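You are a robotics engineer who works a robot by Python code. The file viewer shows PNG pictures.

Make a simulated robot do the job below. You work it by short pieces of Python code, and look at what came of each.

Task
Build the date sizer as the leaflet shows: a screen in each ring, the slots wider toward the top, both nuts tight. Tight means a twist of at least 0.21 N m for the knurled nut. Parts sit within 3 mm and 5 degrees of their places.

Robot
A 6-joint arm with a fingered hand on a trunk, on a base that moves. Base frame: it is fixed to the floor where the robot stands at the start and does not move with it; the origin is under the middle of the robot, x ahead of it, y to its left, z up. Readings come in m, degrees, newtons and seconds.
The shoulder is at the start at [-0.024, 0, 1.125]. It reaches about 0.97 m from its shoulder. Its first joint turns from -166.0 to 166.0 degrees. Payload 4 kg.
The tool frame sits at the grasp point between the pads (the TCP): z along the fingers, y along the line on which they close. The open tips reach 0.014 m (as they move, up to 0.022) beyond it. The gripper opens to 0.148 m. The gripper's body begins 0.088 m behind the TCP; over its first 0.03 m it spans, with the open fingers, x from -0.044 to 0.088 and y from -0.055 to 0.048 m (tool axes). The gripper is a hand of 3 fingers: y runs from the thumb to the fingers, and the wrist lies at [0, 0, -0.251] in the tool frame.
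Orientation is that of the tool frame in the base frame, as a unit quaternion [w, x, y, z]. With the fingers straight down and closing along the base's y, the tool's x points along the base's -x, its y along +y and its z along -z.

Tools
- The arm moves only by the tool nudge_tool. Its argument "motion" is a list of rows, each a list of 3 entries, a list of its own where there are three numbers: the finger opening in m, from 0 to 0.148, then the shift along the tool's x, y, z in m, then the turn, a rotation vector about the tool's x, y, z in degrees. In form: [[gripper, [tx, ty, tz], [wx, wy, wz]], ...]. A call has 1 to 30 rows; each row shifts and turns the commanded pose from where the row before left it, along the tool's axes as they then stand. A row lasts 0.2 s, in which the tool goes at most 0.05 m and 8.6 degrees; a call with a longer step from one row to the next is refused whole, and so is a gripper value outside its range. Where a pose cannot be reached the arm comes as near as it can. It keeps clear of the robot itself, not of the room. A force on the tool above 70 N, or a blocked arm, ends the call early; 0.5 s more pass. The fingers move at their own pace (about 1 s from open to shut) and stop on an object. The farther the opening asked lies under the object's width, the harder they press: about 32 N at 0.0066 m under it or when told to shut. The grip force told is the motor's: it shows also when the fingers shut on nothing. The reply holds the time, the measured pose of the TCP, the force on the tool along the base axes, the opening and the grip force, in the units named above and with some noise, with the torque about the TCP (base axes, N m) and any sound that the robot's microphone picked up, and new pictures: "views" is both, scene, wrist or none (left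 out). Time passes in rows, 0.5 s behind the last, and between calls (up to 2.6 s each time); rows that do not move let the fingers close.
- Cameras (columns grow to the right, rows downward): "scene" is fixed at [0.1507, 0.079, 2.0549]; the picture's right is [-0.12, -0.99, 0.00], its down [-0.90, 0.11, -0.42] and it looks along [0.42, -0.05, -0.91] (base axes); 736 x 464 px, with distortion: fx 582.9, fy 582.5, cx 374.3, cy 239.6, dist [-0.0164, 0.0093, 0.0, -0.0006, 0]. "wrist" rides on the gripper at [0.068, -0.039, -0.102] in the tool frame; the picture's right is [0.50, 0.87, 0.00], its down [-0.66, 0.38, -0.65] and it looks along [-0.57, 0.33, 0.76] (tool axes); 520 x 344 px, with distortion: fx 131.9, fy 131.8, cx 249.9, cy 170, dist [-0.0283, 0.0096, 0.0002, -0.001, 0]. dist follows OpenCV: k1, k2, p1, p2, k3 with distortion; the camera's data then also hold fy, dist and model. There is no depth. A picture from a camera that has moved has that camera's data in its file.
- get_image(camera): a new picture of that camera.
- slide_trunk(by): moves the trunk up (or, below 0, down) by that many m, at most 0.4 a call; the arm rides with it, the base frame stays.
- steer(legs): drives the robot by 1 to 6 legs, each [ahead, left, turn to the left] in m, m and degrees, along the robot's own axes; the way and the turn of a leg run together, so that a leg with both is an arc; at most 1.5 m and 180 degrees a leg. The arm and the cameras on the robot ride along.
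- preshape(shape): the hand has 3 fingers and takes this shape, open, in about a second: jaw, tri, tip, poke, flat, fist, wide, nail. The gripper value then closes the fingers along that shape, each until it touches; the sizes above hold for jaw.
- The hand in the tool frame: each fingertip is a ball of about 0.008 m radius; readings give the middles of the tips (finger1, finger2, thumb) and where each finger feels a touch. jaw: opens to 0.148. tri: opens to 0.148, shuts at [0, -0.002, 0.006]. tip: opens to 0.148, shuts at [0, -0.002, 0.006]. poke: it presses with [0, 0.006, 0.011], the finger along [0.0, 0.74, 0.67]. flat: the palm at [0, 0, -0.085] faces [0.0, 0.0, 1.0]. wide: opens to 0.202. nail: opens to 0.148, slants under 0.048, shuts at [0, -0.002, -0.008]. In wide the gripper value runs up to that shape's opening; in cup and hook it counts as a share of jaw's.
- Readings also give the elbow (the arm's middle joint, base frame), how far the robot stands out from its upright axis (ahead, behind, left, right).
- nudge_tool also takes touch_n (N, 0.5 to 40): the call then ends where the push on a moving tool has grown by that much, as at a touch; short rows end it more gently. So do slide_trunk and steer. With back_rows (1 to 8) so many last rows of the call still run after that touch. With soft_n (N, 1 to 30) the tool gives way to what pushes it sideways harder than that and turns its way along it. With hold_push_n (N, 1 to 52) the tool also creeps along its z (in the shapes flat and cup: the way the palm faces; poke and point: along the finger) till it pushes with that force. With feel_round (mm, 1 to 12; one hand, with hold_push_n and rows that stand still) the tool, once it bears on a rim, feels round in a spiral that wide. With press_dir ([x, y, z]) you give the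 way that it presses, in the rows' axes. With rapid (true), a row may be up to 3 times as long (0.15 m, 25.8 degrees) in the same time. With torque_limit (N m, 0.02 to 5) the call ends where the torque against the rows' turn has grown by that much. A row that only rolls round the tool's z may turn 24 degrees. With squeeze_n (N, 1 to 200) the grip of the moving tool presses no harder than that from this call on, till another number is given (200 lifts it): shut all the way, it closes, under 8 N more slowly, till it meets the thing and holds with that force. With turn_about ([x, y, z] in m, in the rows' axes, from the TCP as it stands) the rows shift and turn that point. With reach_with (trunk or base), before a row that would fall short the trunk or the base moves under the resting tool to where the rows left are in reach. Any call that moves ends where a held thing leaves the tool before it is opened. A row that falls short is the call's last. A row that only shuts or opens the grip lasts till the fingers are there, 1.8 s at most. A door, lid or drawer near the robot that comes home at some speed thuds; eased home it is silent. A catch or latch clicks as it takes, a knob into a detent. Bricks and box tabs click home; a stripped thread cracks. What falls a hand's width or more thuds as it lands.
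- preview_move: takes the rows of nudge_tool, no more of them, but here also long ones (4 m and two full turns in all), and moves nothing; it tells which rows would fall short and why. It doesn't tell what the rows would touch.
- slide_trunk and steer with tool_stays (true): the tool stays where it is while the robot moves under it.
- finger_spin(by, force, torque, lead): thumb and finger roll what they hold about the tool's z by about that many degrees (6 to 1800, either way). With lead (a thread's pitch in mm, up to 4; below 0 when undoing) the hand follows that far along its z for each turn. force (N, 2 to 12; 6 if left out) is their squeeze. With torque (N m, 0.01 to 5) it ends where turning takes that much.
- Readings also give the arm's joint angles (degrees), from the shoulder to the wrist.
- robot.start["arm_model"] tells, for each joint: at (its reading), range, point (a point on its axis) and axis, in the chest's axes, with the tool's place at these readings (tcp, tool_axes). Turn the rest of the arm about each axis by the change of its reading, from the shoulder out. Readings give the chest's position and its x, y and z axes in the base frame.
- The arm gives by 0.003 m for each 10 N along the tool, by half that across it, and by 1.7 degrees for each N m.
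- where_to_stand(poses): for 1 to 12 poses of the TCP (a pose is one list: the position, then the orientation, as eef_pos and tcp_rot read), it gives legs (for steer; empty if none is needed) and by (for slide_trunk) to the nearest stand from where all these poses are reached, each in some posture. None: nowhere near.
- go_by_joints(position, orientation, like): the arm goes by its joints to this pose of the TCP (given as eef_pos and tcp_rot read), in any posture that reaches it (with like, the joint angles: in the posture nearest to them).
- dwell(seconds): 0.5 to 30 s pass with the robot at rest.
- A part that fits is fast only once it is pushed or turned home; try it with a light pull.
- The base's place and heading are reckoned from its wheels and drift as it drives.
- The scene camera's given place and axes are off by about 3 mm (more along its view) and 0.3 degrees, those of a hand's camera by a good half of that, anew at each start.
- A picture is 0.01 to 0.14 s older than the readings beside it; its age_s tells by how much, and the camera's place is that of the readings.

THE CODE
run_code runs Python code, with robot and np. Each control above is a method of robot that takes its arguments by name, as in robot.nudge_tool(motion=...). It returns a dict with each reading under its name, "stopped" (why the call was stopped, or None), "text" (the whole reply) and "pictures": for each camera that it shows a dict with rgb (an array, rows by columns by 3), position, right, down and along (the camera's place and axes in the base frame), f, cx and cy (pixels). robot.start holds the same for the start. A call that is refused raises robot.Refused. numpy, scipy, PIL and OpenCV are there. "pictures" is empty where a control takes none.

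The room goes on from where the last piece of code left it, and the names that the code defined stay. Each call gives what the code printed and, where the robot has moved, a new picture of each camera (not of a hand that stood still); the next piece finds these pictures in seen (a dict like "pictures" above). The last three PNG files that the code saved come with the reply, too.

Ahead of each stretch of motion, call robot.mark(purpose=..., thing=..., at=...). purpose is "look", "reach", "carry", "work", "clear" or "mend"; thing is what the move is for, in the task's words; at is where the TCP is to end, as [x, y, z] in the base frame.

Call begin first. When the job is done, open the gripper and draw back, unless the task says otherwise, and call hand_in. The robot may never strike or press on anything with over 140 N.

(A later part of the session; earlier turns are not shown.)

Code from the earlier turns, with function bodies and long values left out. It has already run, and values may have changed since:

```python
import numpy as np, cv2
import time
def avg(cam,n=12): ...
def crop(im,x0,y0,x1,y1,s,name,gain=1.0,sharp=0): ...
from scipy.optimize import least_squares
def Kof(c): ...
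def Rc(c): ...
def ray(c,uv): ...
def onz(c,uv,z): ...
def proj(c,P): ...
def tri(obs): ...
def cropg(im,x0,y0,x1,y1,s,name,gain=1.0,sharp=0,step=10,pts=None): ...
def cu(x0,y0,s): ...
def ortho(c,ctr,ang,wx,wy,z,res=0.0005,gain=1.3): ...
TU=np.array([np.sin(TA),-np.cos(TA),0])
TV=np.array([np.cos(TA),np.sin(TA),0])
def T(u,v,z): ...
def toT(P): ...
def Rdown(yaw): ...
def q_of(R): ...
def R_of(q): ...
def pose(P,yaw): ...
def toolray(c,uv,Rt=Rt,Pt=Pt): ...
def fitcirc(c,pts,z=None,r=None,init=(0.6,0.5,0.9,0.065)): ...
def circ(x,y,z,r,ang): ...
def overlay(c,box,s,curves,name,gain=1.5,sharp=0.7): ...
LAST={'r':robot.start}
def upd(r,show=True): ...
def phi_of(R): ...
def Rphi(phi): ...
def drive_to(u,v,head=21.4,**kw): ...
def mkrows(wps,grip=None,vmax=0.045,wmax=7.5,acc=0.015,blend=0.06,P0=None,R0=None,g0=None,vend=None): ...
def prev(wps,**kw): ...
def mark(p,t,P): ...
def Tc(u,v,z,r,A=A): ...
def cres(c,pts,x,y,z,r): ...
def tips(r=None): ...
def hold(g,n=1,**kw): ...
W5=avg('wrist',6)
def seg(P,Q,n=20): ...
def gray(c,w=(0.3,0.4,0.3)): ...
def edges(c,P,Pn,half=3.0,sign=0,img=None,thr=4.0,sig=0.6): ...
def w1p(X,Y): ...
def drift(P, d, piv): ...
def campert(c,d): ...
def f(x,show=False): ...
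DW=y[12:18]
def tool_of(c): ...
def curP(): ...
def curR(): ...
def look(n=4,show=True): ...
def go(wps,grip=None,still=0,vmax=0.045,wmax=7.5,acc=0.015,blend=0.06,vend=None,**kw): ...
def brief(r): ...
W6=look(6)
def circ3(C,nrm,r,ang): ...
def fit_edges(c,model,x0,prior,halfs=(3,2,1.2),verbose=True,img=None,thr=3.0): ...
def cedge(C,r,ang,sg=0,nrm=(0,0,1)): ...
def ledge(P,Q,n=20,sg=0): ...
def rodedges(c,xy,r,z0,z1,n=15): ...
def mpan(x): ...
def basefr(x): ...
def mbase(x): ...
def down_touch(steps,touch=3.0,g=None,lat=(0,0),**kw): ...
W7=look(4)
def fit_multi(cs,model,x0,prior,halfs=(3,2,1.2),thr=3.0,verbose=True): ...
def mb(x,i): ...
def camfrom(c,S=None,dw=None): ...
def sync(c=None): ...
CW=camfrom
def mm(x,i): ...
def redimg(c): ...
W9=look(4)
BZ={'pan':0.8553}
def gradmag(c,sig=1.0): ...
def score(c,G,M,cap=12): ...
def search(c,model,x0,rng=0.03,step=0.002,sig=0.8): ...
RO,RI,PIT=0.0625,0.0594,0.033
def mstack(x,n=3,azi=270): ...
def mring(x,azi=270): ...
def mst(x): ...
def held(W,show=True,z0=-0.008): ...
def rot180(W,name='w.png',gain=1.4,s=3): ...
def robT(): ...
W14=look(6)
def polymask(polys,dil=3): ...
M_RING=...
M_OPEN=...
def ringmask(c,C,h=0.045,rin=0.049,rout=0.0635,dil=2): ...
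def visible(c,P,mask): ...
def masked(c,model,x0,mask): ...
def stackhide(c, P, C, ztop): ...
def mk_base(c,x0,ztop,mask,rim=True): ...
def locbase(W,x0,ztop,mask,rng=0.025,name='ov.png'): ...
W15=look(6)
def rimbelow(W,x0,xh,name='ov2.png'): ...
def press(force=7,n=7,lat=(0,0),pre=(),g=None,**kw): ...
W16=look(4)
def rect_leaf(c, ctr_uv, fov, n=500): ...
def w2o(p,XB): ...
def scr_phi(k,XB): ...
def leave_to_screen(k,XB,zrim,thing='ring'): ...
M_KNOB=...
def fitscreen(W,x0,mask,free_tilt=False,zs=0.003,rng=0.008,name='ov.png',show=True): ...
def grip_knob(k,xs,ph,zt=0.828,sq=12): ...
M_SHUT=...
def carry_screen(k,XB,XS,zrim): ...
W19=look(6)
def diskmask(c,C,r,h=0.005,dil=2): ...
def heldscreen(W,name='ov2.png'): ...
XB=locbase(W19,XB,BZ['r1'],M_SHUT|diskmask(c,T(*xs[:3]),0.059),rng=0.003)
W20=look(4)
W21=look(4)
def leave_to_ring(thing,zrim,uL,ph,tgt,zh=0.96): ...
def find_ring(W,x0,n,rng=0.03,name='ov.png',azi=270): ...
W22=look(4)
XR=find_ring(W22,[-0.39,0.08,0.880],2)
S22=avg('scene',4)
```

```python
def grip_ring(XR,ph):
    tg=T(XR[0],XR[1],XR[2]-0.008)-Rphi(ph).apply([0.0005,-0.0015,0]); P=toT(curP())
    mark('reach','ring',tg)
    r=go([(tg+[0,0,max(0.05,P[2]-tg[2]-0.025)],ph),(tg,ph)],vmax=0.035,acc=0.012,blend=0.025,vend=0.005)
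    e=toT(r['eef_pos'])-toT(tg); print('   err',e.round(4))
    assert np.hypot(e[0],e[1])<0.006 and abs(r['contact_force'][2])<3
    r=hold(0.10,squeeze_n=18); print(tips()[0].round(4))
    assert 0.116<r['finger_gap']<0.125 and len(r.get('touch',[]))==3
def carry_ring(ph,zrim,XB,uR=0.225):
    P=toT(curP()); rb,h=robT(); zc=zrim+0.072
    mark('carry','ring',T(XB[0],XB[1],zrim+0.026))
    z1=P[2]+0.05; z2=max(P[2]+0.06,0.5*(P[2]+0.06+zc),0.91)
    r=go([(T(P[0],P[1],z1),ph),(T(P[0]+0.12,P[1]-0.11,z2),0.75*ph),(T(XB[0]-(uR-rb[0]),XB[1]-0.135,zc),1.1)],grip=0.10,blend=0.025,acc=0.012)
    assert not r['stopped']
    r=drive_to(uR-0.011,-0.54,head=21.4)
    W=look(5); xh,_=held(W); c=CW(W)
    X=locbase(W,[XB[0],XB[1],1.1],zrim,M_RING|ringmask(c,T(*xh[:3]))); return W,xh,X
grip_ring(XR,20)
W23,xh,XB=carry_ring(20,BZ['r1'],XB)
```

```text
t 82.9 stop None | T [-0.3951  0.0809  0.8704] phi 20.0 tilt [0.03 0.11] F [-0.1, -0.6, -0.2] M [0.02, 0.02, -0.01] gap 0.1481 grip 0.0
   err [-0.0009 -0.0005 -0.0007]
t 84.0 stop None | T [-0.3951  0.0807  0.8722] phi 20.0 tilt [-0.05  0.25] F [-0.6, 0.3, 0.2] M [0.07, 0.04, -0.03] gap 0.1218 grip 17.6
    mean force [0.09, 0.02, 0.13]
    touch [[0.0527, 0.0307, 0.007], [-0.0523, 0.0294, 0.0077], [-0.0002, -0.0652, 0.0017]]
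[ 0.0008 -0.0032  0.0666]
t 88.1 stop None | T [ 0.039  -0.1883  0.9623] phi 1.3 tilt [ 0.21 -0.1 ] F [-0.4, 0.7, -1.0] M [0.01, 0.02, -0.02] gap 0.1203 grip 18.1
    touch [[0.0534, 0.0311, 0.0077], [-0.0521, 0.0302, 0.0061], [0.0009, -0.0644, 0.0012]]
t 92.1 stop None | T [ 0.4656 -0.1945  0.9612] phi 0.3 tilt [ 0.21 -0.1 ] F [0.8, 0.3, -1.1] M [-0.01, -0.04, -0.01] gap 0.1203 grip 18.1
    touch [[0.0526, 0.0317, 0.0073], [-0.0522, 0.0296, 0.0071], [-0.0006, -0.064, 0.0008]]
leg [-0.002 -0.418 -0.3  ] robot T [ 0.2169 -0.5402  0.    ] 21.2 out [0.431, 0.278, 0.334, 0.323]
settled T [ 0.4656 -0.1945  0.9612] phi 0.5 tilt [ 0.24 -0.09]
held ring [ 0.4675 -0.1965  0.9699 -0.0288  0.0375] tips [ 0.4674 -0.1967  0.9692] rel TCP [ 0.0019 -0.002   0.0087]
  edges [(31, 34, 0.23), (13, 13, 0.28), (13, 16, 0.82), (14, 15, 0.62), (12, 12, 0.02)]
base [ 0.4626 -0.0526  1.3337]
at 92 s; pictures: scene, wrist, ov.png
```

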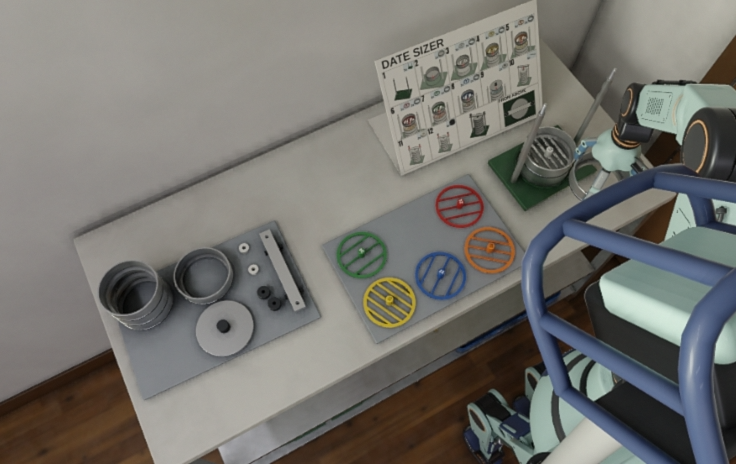

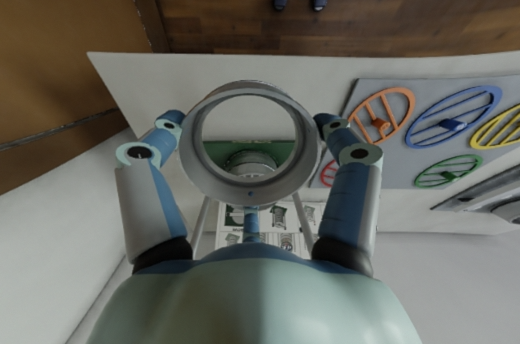

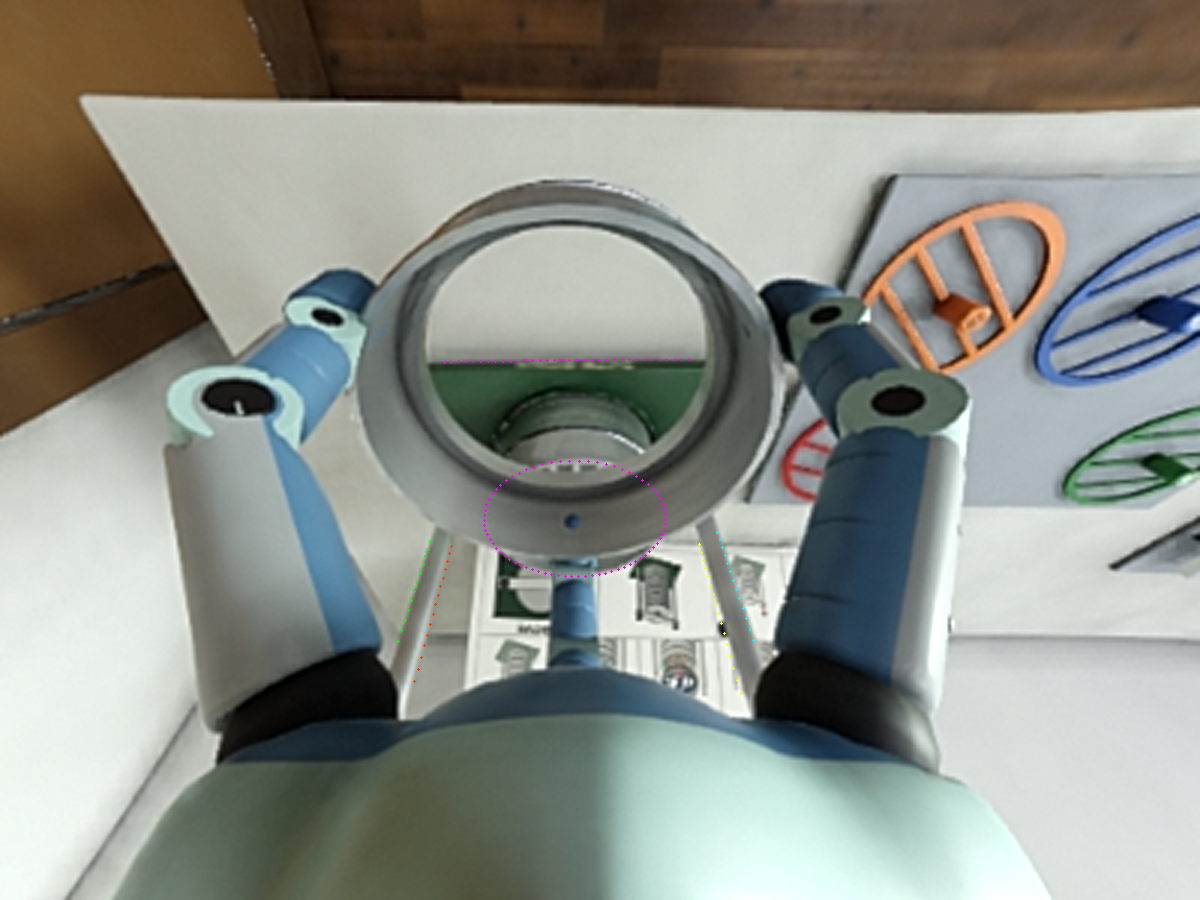

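```python
VIEWS=[]
for W,sd,zt,kind in [(W6,0,0.80,'pan'),(W7,0,0.80,'pan'),(W9,0,0.80,'pan'),(W5,0,0.80,'pan'),(W14,1,0.8553,'ring'),(W15,1,0.8553,'ring'),(W16,1,0.8553,'ring'),(W19,1,0.889,'scr'),(W20,1,0.889,'scr'),(W21,1,0.889,'scr'),(W23,2,0.889,'ring')]:
    c=CW(W); tp,_=tips(W['st']); C=c['P']+c['R'].apply([tp[0],tp[1],-0.008])
    mask={'pan':lambda:M_RING|diskmask(c,C,0.064,0.046),'ring':lambda:M_RING|ringmask(c,C),'scr':lambda:M_SHUT|diskmask(c,C-[0,0,0.027],0.06)}[kind]()
    VIEWS.append((W,sd,zt,mask))
ST=[[0.468,-0.0525,1.05],[0.4645,-0.0545,1.1],[0.4626,-0.0526,1.3]]
def fullbase(c,x,bp,x0):
    C,eu,ev=basefr(x); hw,hd,z,rs,rr,th=bp; Z=np.array([0,0,z])
    nl=C-hw*eu-hd*ev+Z; nr=C+hw*eu-hd*ev+Z; fl=nl+2*hd*ev; fr=nr+2*hd*ev
    cam=toT(c['position']); dz=np.array([0,0,-th])*(cam[1]<x0[1]-0.0805)
    dl=np.array([0,0,-th])*(cam[0]<x0[0]-0.111); dr=np.array([0,0,-th])*(cam[0]>x0[0]+0.111)
    out=[ledge(nl+dz+0.005*eu,nr+dz-0.005*eu,40),ledge(nl+dl+0.004*ev,fl+dl-0.004*ev,30),ledge(nr+dr+0.004*ev,fr+dr-0.004*ev,30),ledge(fl+0.004*eu,fr-0.004*eu,40)]
    return out+rodedges(c,(C-rs*eu)[:2],rr,0.83,1.065,50)+rodedges(c,(C+rs*eu)[:2],rr,0.83,1.065,50)
def lin(W): return 255*(W['f32']/255)**2.2
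def rodclear(c,P,x0):
    C,eu,ev=basefr(x0); o=np.array(c['position']); t=np.linspace(0.1,0.97,120)[None,:,None]; X=o+(P[:,None]-o)*t; hid=np.zeros(len(P),bool)
    for s_ in (1,-1):
        Q=C+s_*0.09*eu; hid|=((np.hypot(X[...,0]-Q[0],X[...,1]-Q[1])<0.010)&(X[...,2]<1.11)).any(1)
    return ~hid
bp0=np.array([0.111,0.0805,0.811,0.09,0.007,0.012])
def unpack(y):
    return y[:6],y[6:12],y[12:21].reshape(3,3),y[21:].reshape(-1,3)
y=np.r_[bp0,DW,np.ravel(ST),np.zeros(3*len(VIEWS))]
def vcam(W,dw,o):
    c=camfrom(W,dw=dw); c['position']=c['position']+o[0]*TU+o[1]*TV+[0,0,o[2]]; return c
KEEP=[]
for W,sd,zt,mask in VIEWS:
    c=CW(W); M=fullbase(c,ST[sd],bp0,ST[sd])
    KEEP.append([visible(c,P,mask)&~stackhide(c,P,T(ST[sd][0],ST[sd][1],0),zt)&(rodclear(c,P,ST[sd]) if j<4 else True) for j,(P,Pn,sg) in enumerate(M)])
def models(y):
    bp,dw,st_,of=unpack(y); out=[]
    for i,(W,sd,zt,mask) in enumerate(VIEWS):
        c=vcam(W,dw,of[i]); out.append((c,[(P[k],Pn[k],sg) for (P,Pn,sg),k in zip(fullbase(c,st_[sd],bp,ST[sd]),KEEP[i]) if k.sum()>1]))
    return out
LIN=[lin(v[0])*2 for v in VIEWS]
t0=time.time()
for h in (3,2,1.2):
    E=[[edges(c,P,Pn,h,sg,LIN[i],2.5) for P,Pn,sg in M] for i,(c,M) in enumerate(models(y))]
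    def f(y):
        bp,dw,st_,of=unpack(y)
        res=[((proj(c,P)-e)*n).sum(1)[ok]/0.4 for (c,M),Ei in zip(models(y),E) for (P,Pn,sg),(e,n,ok) in zip(M,Ei)]
        pri=np.r_[dw/np.array([.0017,.0017,.003,.25,.25,.25]),of.ravel()/0.0004,(bp[5]-0.012)/0.002]
        res=np.concatenate(res); res=np.sign(res)*np.sqrt(2*(np.sqrt(1+res**2)-1))
        return np.r_[res,pri]
    s=least_squares(f,y,x_scale='jac',max_nfev=12); y=s.x
bp,dw,st_,of=unpack(y); print(time.time()-t0,'bp',bp.round(4),'dw',dw.round(4),st_.round(4),(of*1000).round(1),np.std(s.fun))
for (c,M),Ei in zip(models(y),E): print([(int(ok.sum()),round(float(np.median(((proj(c,P)-e)*n).sum(1)[ok])),2) if ok.any() else None) for (P,Pn,sg),(e,n,ok) in zip(M,Ei)])
```

```text
code34:21: RuntimeWarning: invalid value encountered in cast
  q=(P-np.array(c['position']))@Rc(c).T; uv=proj(c,P); u=np.round(uv).astype(int)
49.086130142211914 bp [0.1098 0.0797 0.8142 0.0899 0.0069 0.0127] dw [ 2.000e-04 -3.000e-04  1.000e-04  1.526e-01 -2.980e-01 -4.750e-02] [[ 0.4663 -0.0542  1.1855]
 [ 0.4636 -0.0572  1.2089]
 [ 0.461  -0.056   1.3196]] [[-0.3 -0.2 -0. ]
 [ 1.   0.3 -0.5]
 [-0.6 -0.5 -0.1]
 [-0.2  0.5 -0.3]
 [-0.2 -0.1 -0. ]
 [ 0.4 -1.   0.2]
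 [ 0.4  0.  -0.1]
 [-0.2 -0.5  0.8]
 [ 0.2  0.5  0.9]
 [-0.6  1.1 -0.8]
 [ 0.  -0.   0.1]] 0.5641672516270821
[(40, 0.01), (10, -0.03), (7, 0.01), (11, 0.08), (8, -0.15), (9, 0.04), (10, -0.01)]
[(40, -0.12), (16, -0.18), (17, -0.07), (4, -0.1), (10, 0.03), (9, 0.01), (9, 0.07), (11, 0.08)]
[(40, -0.0), (13, -0.09), (18, -0.07), (6, 0.01), (10, 0.11), (9, 0.13), (9, -0.03), (10, 0.06)]
[(40, -0.02), (11, -0.2), (8, 0.63)]
[(28, 0.02), (17, 0.12), (19, -0.19), (16, 0.48), (14, -0.14)]
[(40, 0.02), (10, 0.07), (11, -0.09), (9, 0.16), (8, 0.02), (9, -0.08), (10, -0.04)]
[(40, -0.04), (9, 0.01), (10, 0.27), (7, -0.02), (7, -0.21), (10, 0.04), (10, 0.07)]
[(40, -0.1), (18, -0.11), (14, -0.26), (37, 0.08), (28, -0.08), (24, 0.03), (36, 0.08)]
[(40, 0.11), (16, 0.16), (15, 0.08), (31, 0.07), (24, -0.0), (21, -0.08), (30, 0.08)]
[(40, 0.11), (16, -0.17), (16, -0.05), (28, 0.15), (25, 0.02), (20, -0.08), (30, 0.17)]
[(31, -0.04), (17, 0.07), (16, -0.17), (18, 0.26), (16, -0.22)]
at 92 s; pictures: none, as the robot has not moved
```

```python
import warnings; warnings.filterwarnings('ignore')
DW=dw.copy(); BPV=bp.copy(); XB=st_[2].copy()
def locbase(W,x0,ztop,mask,rng=0.025,name='ov.png'):
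    c=CW(W); x=np.array(x0,float)
    def mk(x1):
        keep=[visible(c,P,mask)&~stackhide(c,P,T(x1[0],x1[1],0),ztop)&(rodclear(c,P,x1) if j<4 else True) for j,(P,Pn,sg) in enumerate(fullbase(c,x1,BPV,x1))]
        x1=x1.copy(); return lambda x:[(P[k],Pn[k],sg) for (P,Pn,sg),k in zip(fullbase(c,x,BPV,x1),keep) if k.sum()>1]
    if rng: x=search(c,mk(x),x,rng,0.002)
    m=mk(x); a0=x0[2]
    x,E=fit_edges(c,m,x,lambda x:[(x[2]-a0)/0.7],halfs=(3,2,1.2),img=lin(W)*2,thr=2.5); print('base',x.round(4))
    if name: overlay(c,(60,20,460,320),3,[q[0] for q in m(x)]+[Tc(x[0],x[1],ztop,RO)],name,1.5)
    return x
def ring_in(W,XB,zrim):
    xh,_=held(W,False); rel=xh[:3]-toT(W['P']); tg=np.array([XB[0]-rel[0],XB[1]-rel[1]])
    r=go([(T(tg[0],tg[1]-0.005,zrim+0.07),XB[2]),(T(tg[0],tg[1],zrim+0.046),XB[2])],vmax=0.03,acc=0.012,blend=0.03,vend=0.006)
    W=look(5); xh,_=held(W); c=CW(W)
    X=locbase(W,XB,zrim,M_RING|ringmask(c,T(*xh[:3])),rng=0.004)
    lat=np.array([X[0]-(xh[0]-0.02*xh[3]),X[1]-(xh[1]-0.02*xh[4])]); print('lat',lat.round(4)); return W,xh,X,lat
W24,xh,XB,lat=ring_in(W23,XB,BZ['r1'])
```

```text
t 94.1 stop None | T [ 0.4597 -0.0546  0.9343] phi 1.4 tilt [0.05 0.1 ] F [0.4, 0.4, -1.1] M [0.01, -0.01, -0.02] gap 0.1202 grip 18.0
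    touch [[0.0527, 0.0304, 0.0072], [-0.0521, 0.0311, 0.0069], [0.0003, -0.0636, 0.0015]]
settled T [ 0.4597 -0.0546  0.9343] phi 1.4 tilt [0.11 0.08]
held ring [ 0.4611 -0.0566  0.9417 -0.0218 -0.0085] tips [ 0.4625 -0.0562  0.9423] rel TCP [ 0.0015 -0.002   0.0074]
  edges [(40, 40, 0.12), (11, 11, 0.46), (9, 12, 0.63), (10, 11, 0.19), (8, 8, 0.17), (10, 10, 0.12), (11, 11, 0.09)]
base [ 0.4612 -0.0571  1.3144]
lat [-0.0004 -0.0006]
at 94 s; pictures: scene, wrist, ov.png
```

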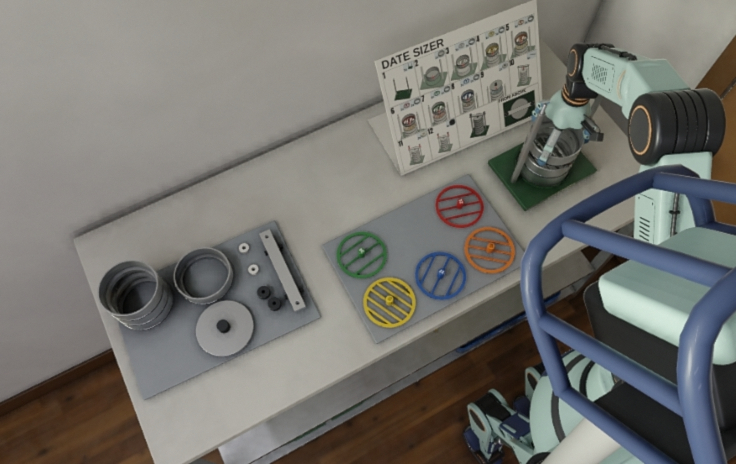

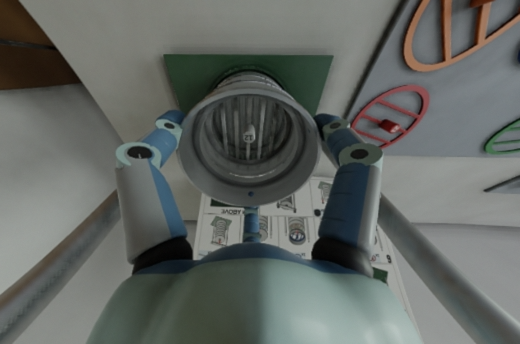

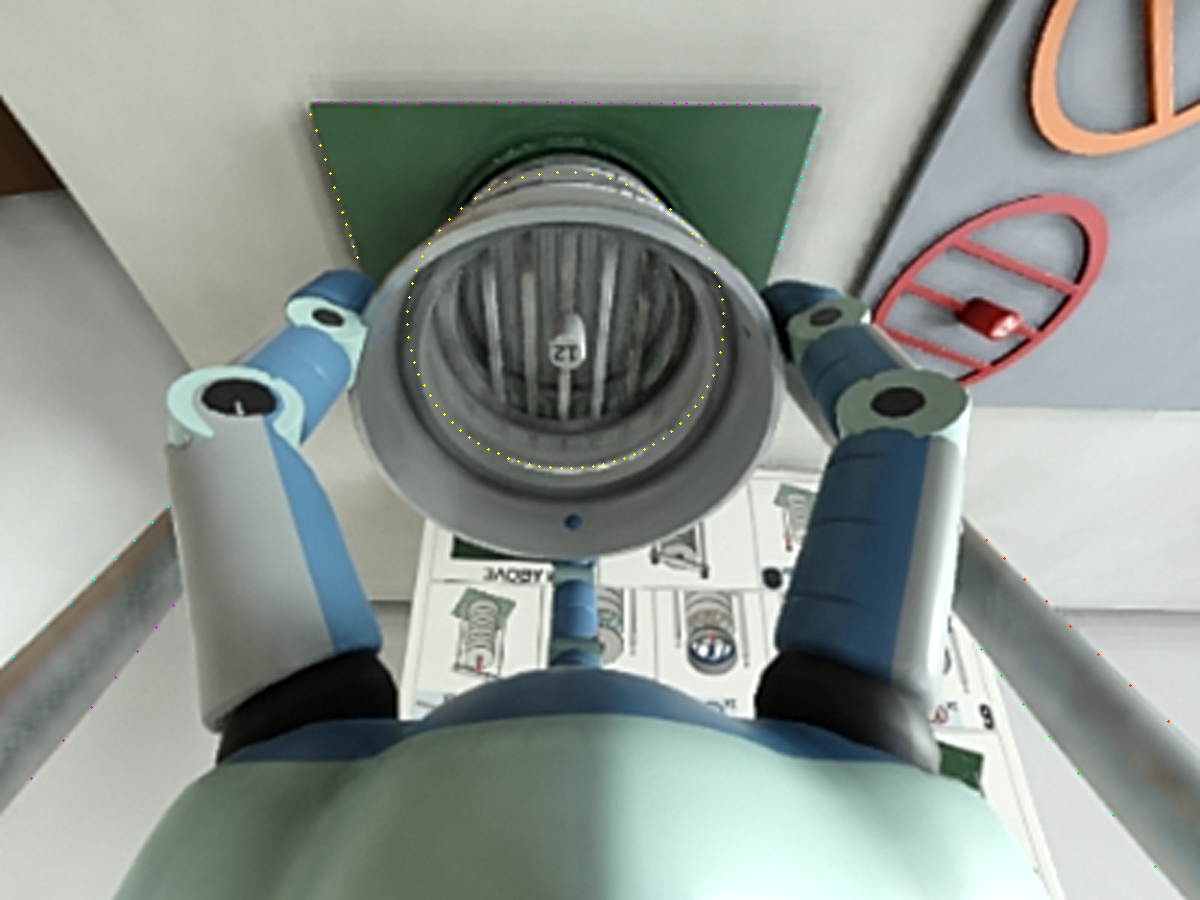

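```python
def ring_press(lat,zrim):
    P=toT(curP()); mark('work','ring',T(P[0]+lat[0],P[1]+lat[1],zrim+0.025))
    r=press(6,8,lat,pre=(0.003,0.003))
    W=look(4); xh,_=held(W); print('rise',round(xh[2]-zrim,4),'F',r['contact_force'],'M',r['moment']); return W,xh
W25,xh=ring_press(lat,BZ['r1'])
S25=avg('scene',4); cropg(S25['f32'],500,95,610,205,8,'c2.png',1.6,0.7)
```

```text
t 96.2 stop None | T [ 0.461  -0.0542  0.915 ] phi 1.4 tilt [-0.01  0.26] F [-0.7, -1.0, 5.5] M [0.04, -0.02, 0.0] gap 0.1202 grip 18.3
    mean force [-0.16, -0.31, 0.59]
    touch [[0.0529, 0.0312, 0.007], [-0.0524, 0.0305, 0.0072], [-0.0004, -0.0649, 0.0024]]
   F uv [ 0.23 -0.26  0.59] M uv [0.03 0.03]
settled T [ 0.461  -0.0542  0.915 ] phi 1.3 tilt [0.01 0.13]
held ring [ 0.462  -0.0572  0.9245 -0.017   0.036 ] tips [ 0.4625 -0.0562  0.923 ] rel TCP [ 0.001  -0.003   0.0095]
rise 0.0356 F [-0.7, -1.0, 5.5] M [0.04, -0.02, 0.0]
at 96 s; pictures: scene, wrist, c2.png
```

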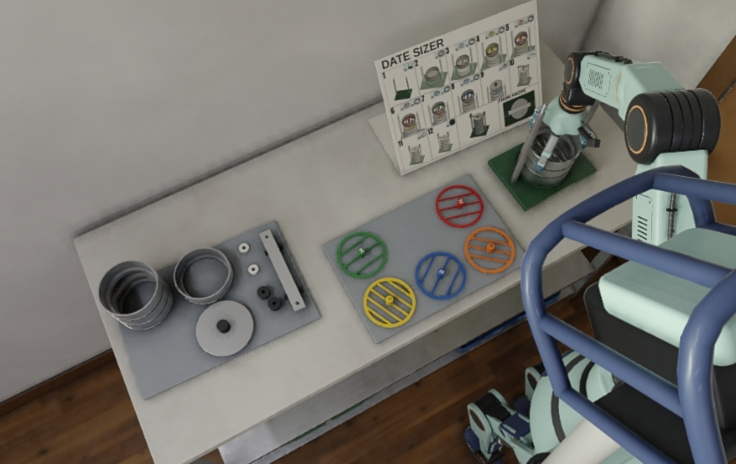

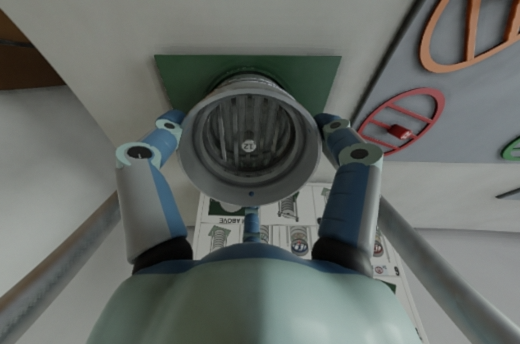

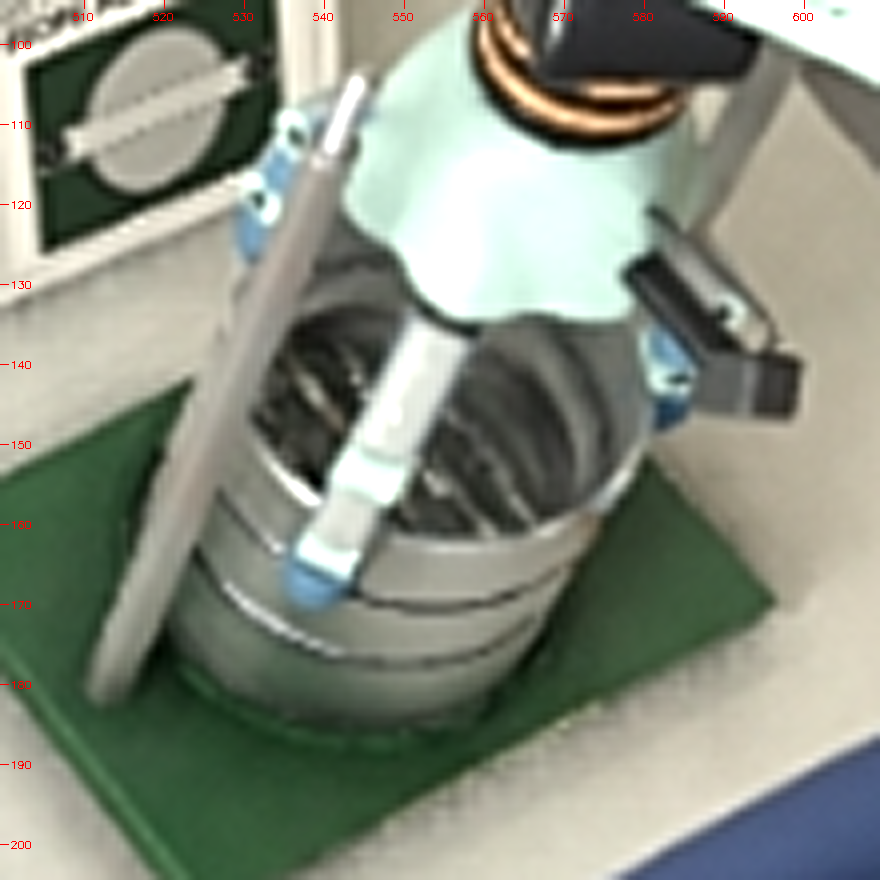

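```python
BZ['r2']=0.923; XS=np.array([0.4617,-0.0568])
BW=np.array([0.4495,-0.0455])
p,ph=leave_to_screen('yellow',XB,BZ['r2'])
W26=look(5); xs=fitscreen(W26,[p[0],p[1],0.809],M_KNOB,zs=0.001); print(p,ph)
```

```text
t 98.2 stop None | T [ 0.461  -0.0543  0.9153] phi 1.4 tilt [0.05 0.1 ] F [-0.3, 0.1, 0.1] M [0.01, 0.01, 0.01] gap 0.1411 grip 0.1
    mean force [0.09, -0.19, 0.14]
t 102.5 stop None | T [-0.0524 -0.182   0.8642] phi 24.6 tilt [0.36 0.03] F [0.8, -0.4, -0.4] M [-0.01, -0.03, 0.0] gap 0.0511 grip 0.0
settled T [-0.0524 -0.182   0.8642] phi 24.6 tilt [ 0.35 -0.01]
  edges [(58, 58, 0.13), (33, 66, 0.33)]
screen [-4.790e-02 -1.799e-01  8.103e-01  0.000e+00 -1.000e-04] rel TCP [ 0.0045  0.0022 -0.0539]
[-0.0493655  -0.18273259] 24.51442140431472
at 102 s; pictures: scene, wrist, ov.png
```

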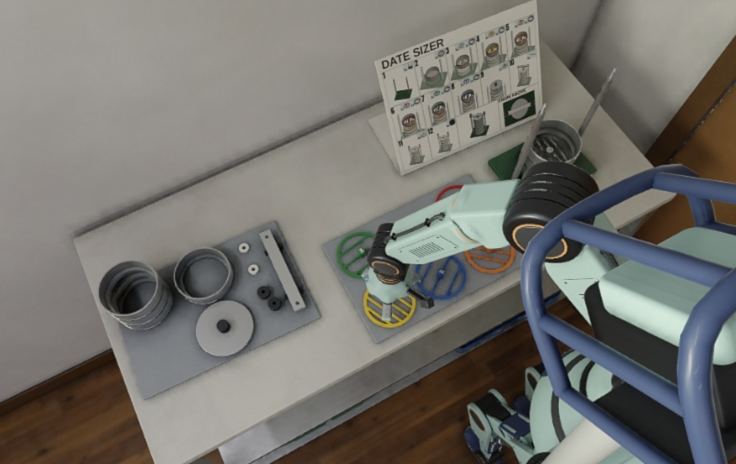

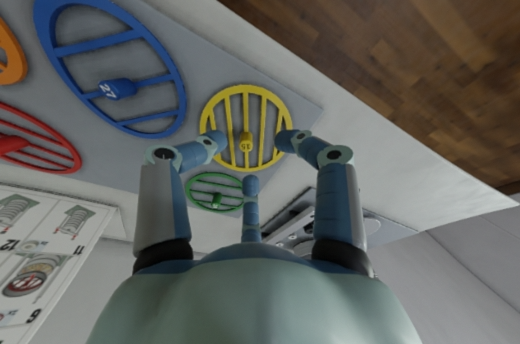

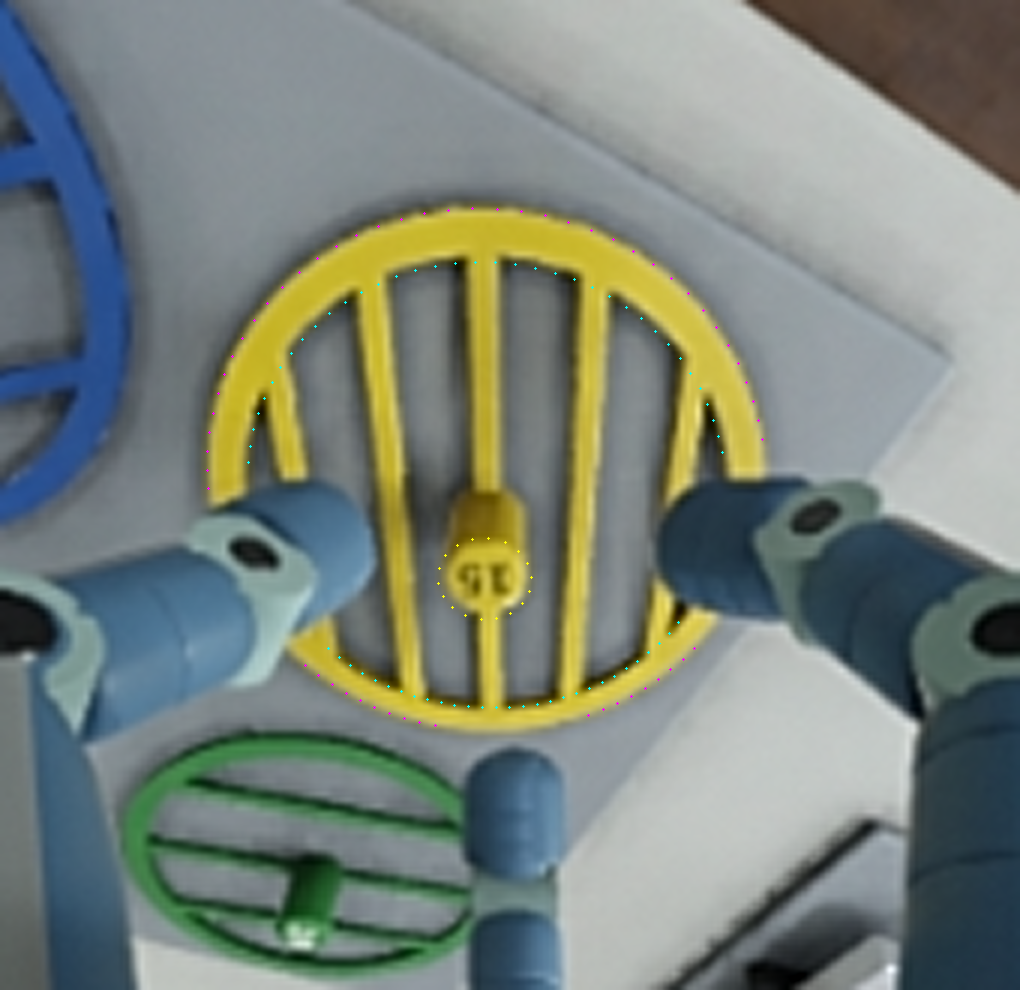

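```python
def screen_cycle(k,xs,ph,XB,XS,zrim):
    r=grip_knob(k,xs,ph); assert 0.011<r['finger_gap']<0.018 and len(r.get('touch',[]))==3
    r=carry_screen(k,XB,XS,zrim); assert not r['stopped']
    W=look(5); x=heldscreen(W); c=CW(W)
    X=locbase(W,XB,zrim,M_SHUT|diskmask(c,T(*x[:3]),0.059),rng=0.003)
    lat=np.array([X[0]-x[0],X[1]-x[1]]); print('lat by base',lat.round(4),'by ring',(XS-x[:2]).round(4)); return W,x,X,lat
W27,xs,XB,lat=screen_cycle('yellow',xs,ph,XB,XS,BZ['r2'])
```

```text
t 103.6 stop None | T [-0.0478 -0.18    0.8277] phi 24.5 tilt [-0.41 -0.25] F [-0.8, -0.5, 0.5] M [-0.03, -0.01, 0.0] gap 0.0512 grip 0.1
t 105.3 stop None | T [-0.0479 -0.18    0.8277] phi 24.6 tilt [-0.5  -0.12] F [-0.1, -0.7, 0.3] M [0.03, -0.03, 0.01] gap 0.009 grip 8.3
    mean force [-0.05, 0.07, 0.31]
    touch [[0.0054, 0.0033, 0.0063], [-0.0096, 0.0055, 0.0073], [-0.0004, -0.0071, 0.0051]]
[-0.0017  0.0006  0.0134] [[0.0105, 0.0063, 0.007], [-0.0124, 0.0087, 0.0065], [0.0002, -0.0127, 0.0056]]
Traceback (most recent call last):
  File "code52", line 8, in <module>
    W27,xs,XB,lat=screen_cycle('yellow',xs,ph,XB,XS,BZ['r2'])
                  ~~~~~~~~~~~~^^^^^^^^^^^^^^^^^^^^^^^^^^^^^^^
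  File "code52", line 3, in screen_cycle
    r=grip_knob(k,xs,ph); assert 0.011<r['finger_gap']<0.018 and len(r.get('touch',[]))==3
                                 ^^^^^^^^^^^^^^^^^^^^^^^^^^^^^^^^^^^^^^^^^^^^^^^^^^^^^^^^^
AssertionError
at 105 s; pictures: scene, wrist
```

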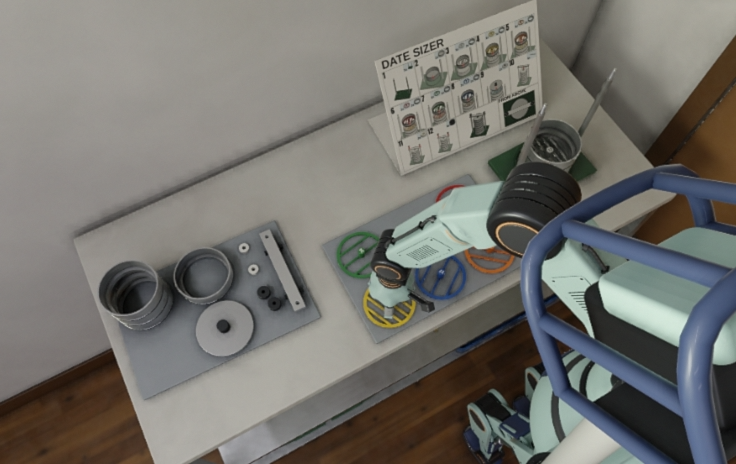

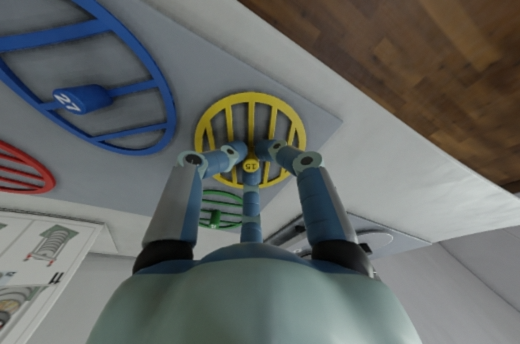

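```python
def screen_carry(k,XB,XS,zrim):
    r=LAST['r']; assert 0.012<tips()[0][2]<0.017 and len(r.get('touch',[]))==3
    r=carry_screen(k,XB,XS,zrim); assert not r['stopped']
    W=look(5); x=heldscreen(W); c=CW(W)
    X=locbase(W,XB,zrim,M_SHUT|diskmask(c,T(*x[:3]),0.059),rng=0.003)
    lat=np.array([X[0]-x[0],X[1]-x[1]]); print('lat by base',lat.round(4),'by ring',(XS-x[:2]).round(4)); return W,x,X,lat
W27,xs,XB,lat=screen_carry('yellow',XB,XS,BZ['r2'])
```

```text
t 109.9 stop None | T [ 0.4619 -0.0612  0.955 ] phi 1.1 tilt [0.05 0.1 ] F [0.1, 0.0, 0.0] M [-0.01, 0.03, 0.02] gap 0.0085 grip 8.0
    touch [[0.0056, 0.0039, 0.0055], [-0.0091, 0.0051, 0.0055], [-0.0006, -0.0071, 0.0064]]
settled T [ 0.4619 -0.0612  0.955 ] phi 1.3 tilt [0.05 0.16]
held screen [ 0.4612 -0.0608  0.9366  0.026   0.0026] tips [ 0.4619 -0.0591  0.95  ]
  edges [(40, 40, 0.31), (16, 16, 0.11), (7, 16, 0.29), (42, 48, 0.22), (26, 27, 0.22), (24, 24, 0.09), (42, 47, 0.1)]
base [ 0.4621 -0.0574  1.3992]
lat by base [0.0009 0.0035] by ring [0.0005 0.004 ]
at 110 s; pictures: scene, wrist, ov2.png, ov.png
```

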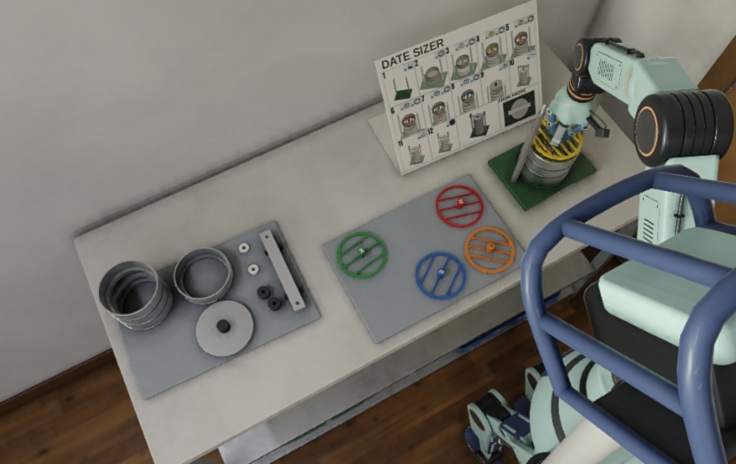

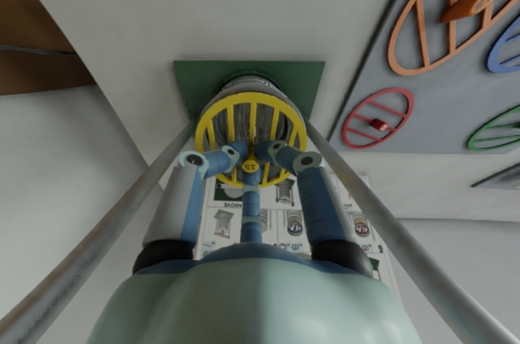

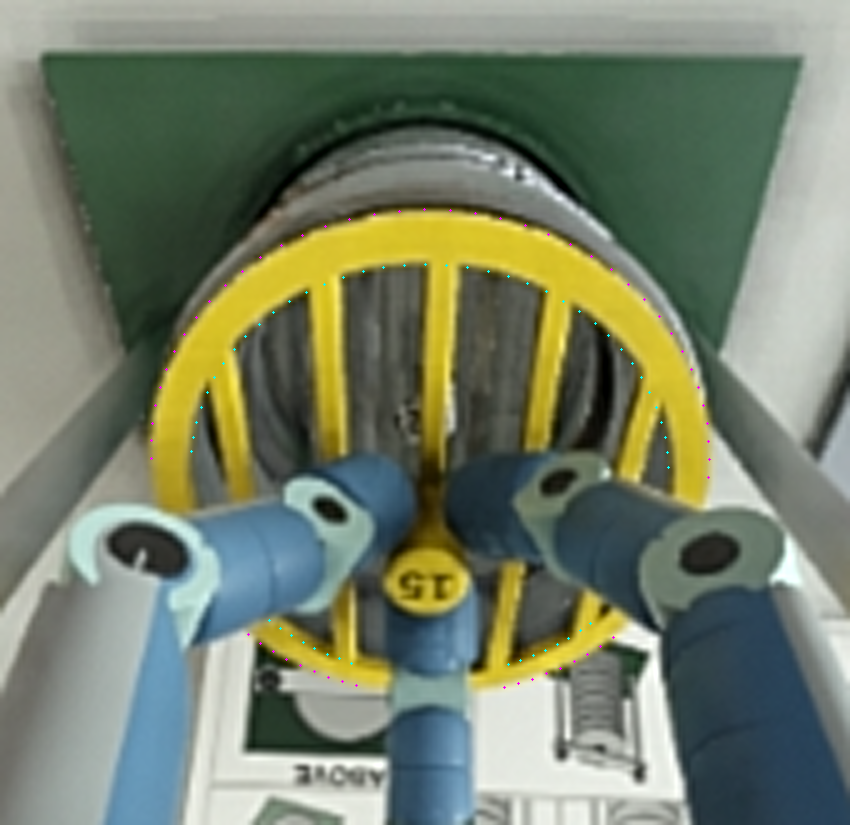

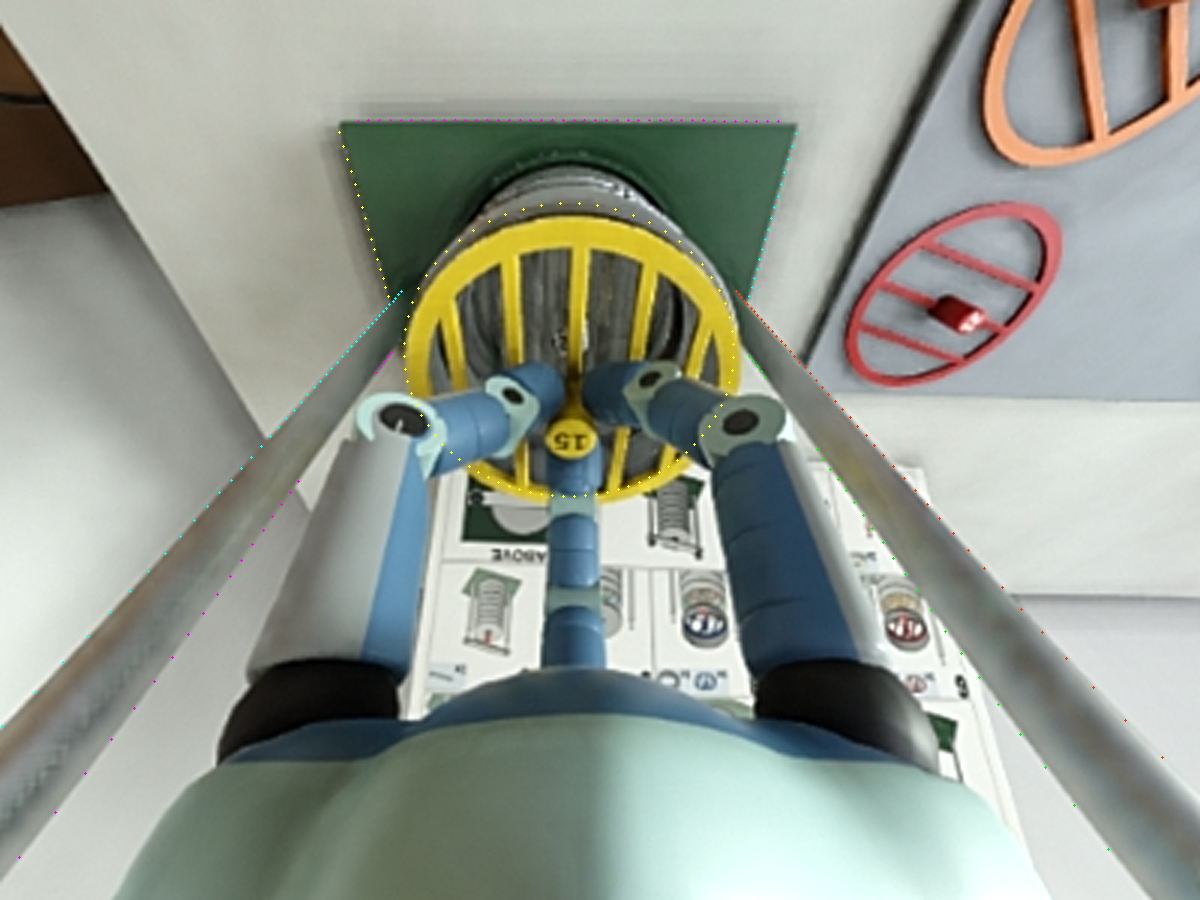

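```python
def baryaw(W,x,pitch,mask=M_SHUT):
    c=CW(W); g=np.arange(-0.047,0.0471,0.0005); X,Y=np.meshgrid(g,g); P=T(*x[:3])+X[...,None]*TU+Y[...,None]*TV
    ok=(np.hypot(X,Y)<0.047)&(np.hypot(X,Y)>0.012)&visible(c,P.reshape(-1,3),mask).reshape(X.shape)
    uv=proj(c,P.reshape(-1,3)).reshape(*X.shape,2).astype(np.float32); im=cv2.remap(W['f32'],uv[...,0],uv[...,1],cv2.INTER_CUBIC)
    d=im.max(2)-im.min(2) if pitch>0.018 else im.mean(2); best=[]
    for an in np.arange(75,105,0.25):
        s_=-X*np.sin(np.radians(an))+Y*np.cos(np.radians(an)); i=np.round(s_[ok]/0.001).astype(int)+50
        pr=np.bincount(i,d[ok],101)/np.maximum(np.bincount(i,minlength=101),1); best.append((np.var(pr[i]),an))
    return max(best)[1]-90
PITCH=dict(white=.017,yellow=.02,orange=.023,red=.026,green=.029,blue=.032)
print('white',baryaw(W19,heldscreen(W19,None),.017),'yellow',baryaw(W27,xs,.02))
def screen_down(k,W,xs,XB,lat,zrim):
    dy=XB[2]-baryaw(W,xs,PITCH[k]); dy=float(np.clip(dy,-8,8)); P=toT(curP()); ph=phi_of(W['R'])
    print('turn',dy); mark('work',k+' screen',T(P[0]+lat[0],P[1]+lat[1],zrim-0.008))
    sync(); R=curR(); g=0.0
    v=lambda d:[float(q) for q in R.inv().apply(d)]
    rows=[[g,v(lat[0]*TU+lat[1]*TV),[0,0,-dy]],[g,[0,0,0.002],[0,0,0]]]+[[g,[0,0,0.005],[0,0,0]]]*3+[[g,[0,0,0],[0,0,0]]]*8
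    r=upd(robot.nudge_tool(motion=rows,hold_push_n=5)); print('depth',round(toT(r['eef_pos'])[2]-zrim,4))
    return look(4)
W28=screen_down('yellow',W27,xs,XB,(0.0008,0.0028),BZ['r2']); xs=heldscreen(W28); print(baryaw(W28,xs,.02))
```

```text
held screen [ 0.4661 -0.0556  0.901   0.0554 -0.0214] tips [ 0.4657 -0.0543  0.9153]
white -0.25 yellow -1.0
turn 2.399151674980901
t 113.0 stop None | T [ 0.4621 -0.0558  0.9142] phi 3.6 tilt [-0.06  0.15] F [-0.4, 0.2, 0.5] M [-0.02, 0.0, 0.02] gap 0.0086 grip 8.2
    mean force [0.03, 0.27, -0.16]
    touch [[0.0058, 0.0032, 0.0061], [-0.0089, 0.0052, 0.0063], [0.0002, -0.007, 0.006]]
depth -0.0088
settled T [ 0.4621 -0.0558  0.9142] phi 3.5 tilt [-0.07  0.1 ]
held screen [ 0.4621 -0.0538  0.8938 -0.0129 -0.003 ] tips [ 0.4617 -0.054   0.9092]
2.5
at 113 s; pictures: scene, wrist, ov2.png
```

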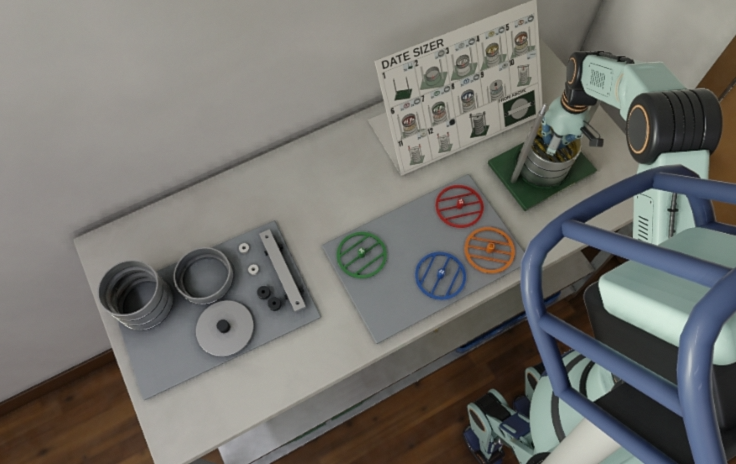

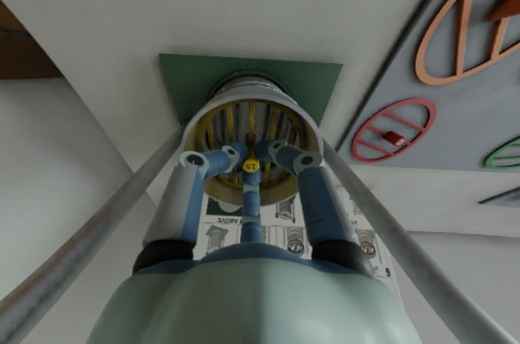

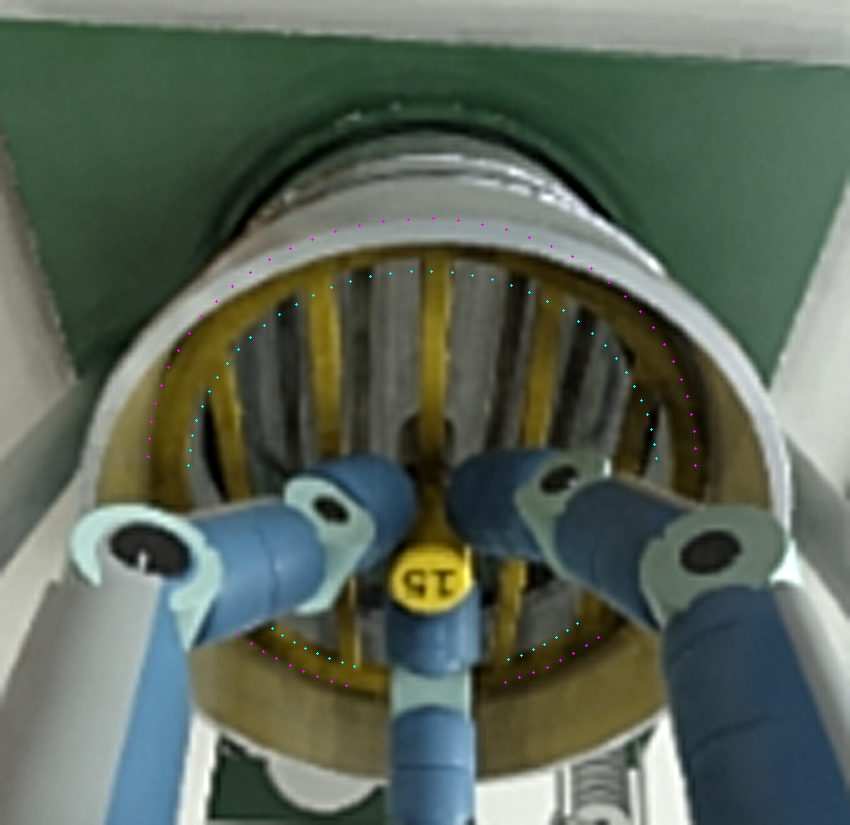

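```python
leave_to_ring('yellow screen',BZ['r2'],-0.225,20,(-0.393,0.08,0.837),zh=0.95)
W29=look(4); XR=find_ring(W29,[-0.393,0.08,0.8455],1)
S29=avg('scene',4); cropg(S29['f32'],500,95,610,205,8,'c2.png',1.6,0.7)
```

```text
t 114.2 stop None | T [ 0.4622 -0.0557  0.9142] phi 3.6 tilt [-0.06  0.15] F [-0.4, -0.6, 0.3] M [0.03, -0.02, 0.0] gap 0.036 grip 0.0
    mean force [0.14, 0.04, 0.2]
t 117.8 stop None | T [ 0.0308 -0.0655  0.9516] phi 19.8 tilt [0.28 0.16] F [0.5, -0.3, 0.4] M [0.0, -0.03, 0.02] gap 0.1479 grip 0.0
t 121.9 stop None | T [-0.4008 -0.0602  0.95  ] phi 19.5 tilt [0.39 0.13] F [-0.4, -0.2, -0.2] M [-0.01, -0.03, 0.01] gap 0.1479 grip 0.0
leg [-0.001  0.427  0.2  ] robot T [-0.219 -0.539  0.   ] 20.7 out [0.565, 0.278, 0.337, 0.26]
settled T [-0.4008 -0.0602  0.95  ] phi 19.5 tilt [0.21 0.21]
  edges [(71, 72, 0.12)]
ring [-0.3953  0.0733  0.8455]
at 122 s; pictures: scene, wrist, ov.png, c2.png
```

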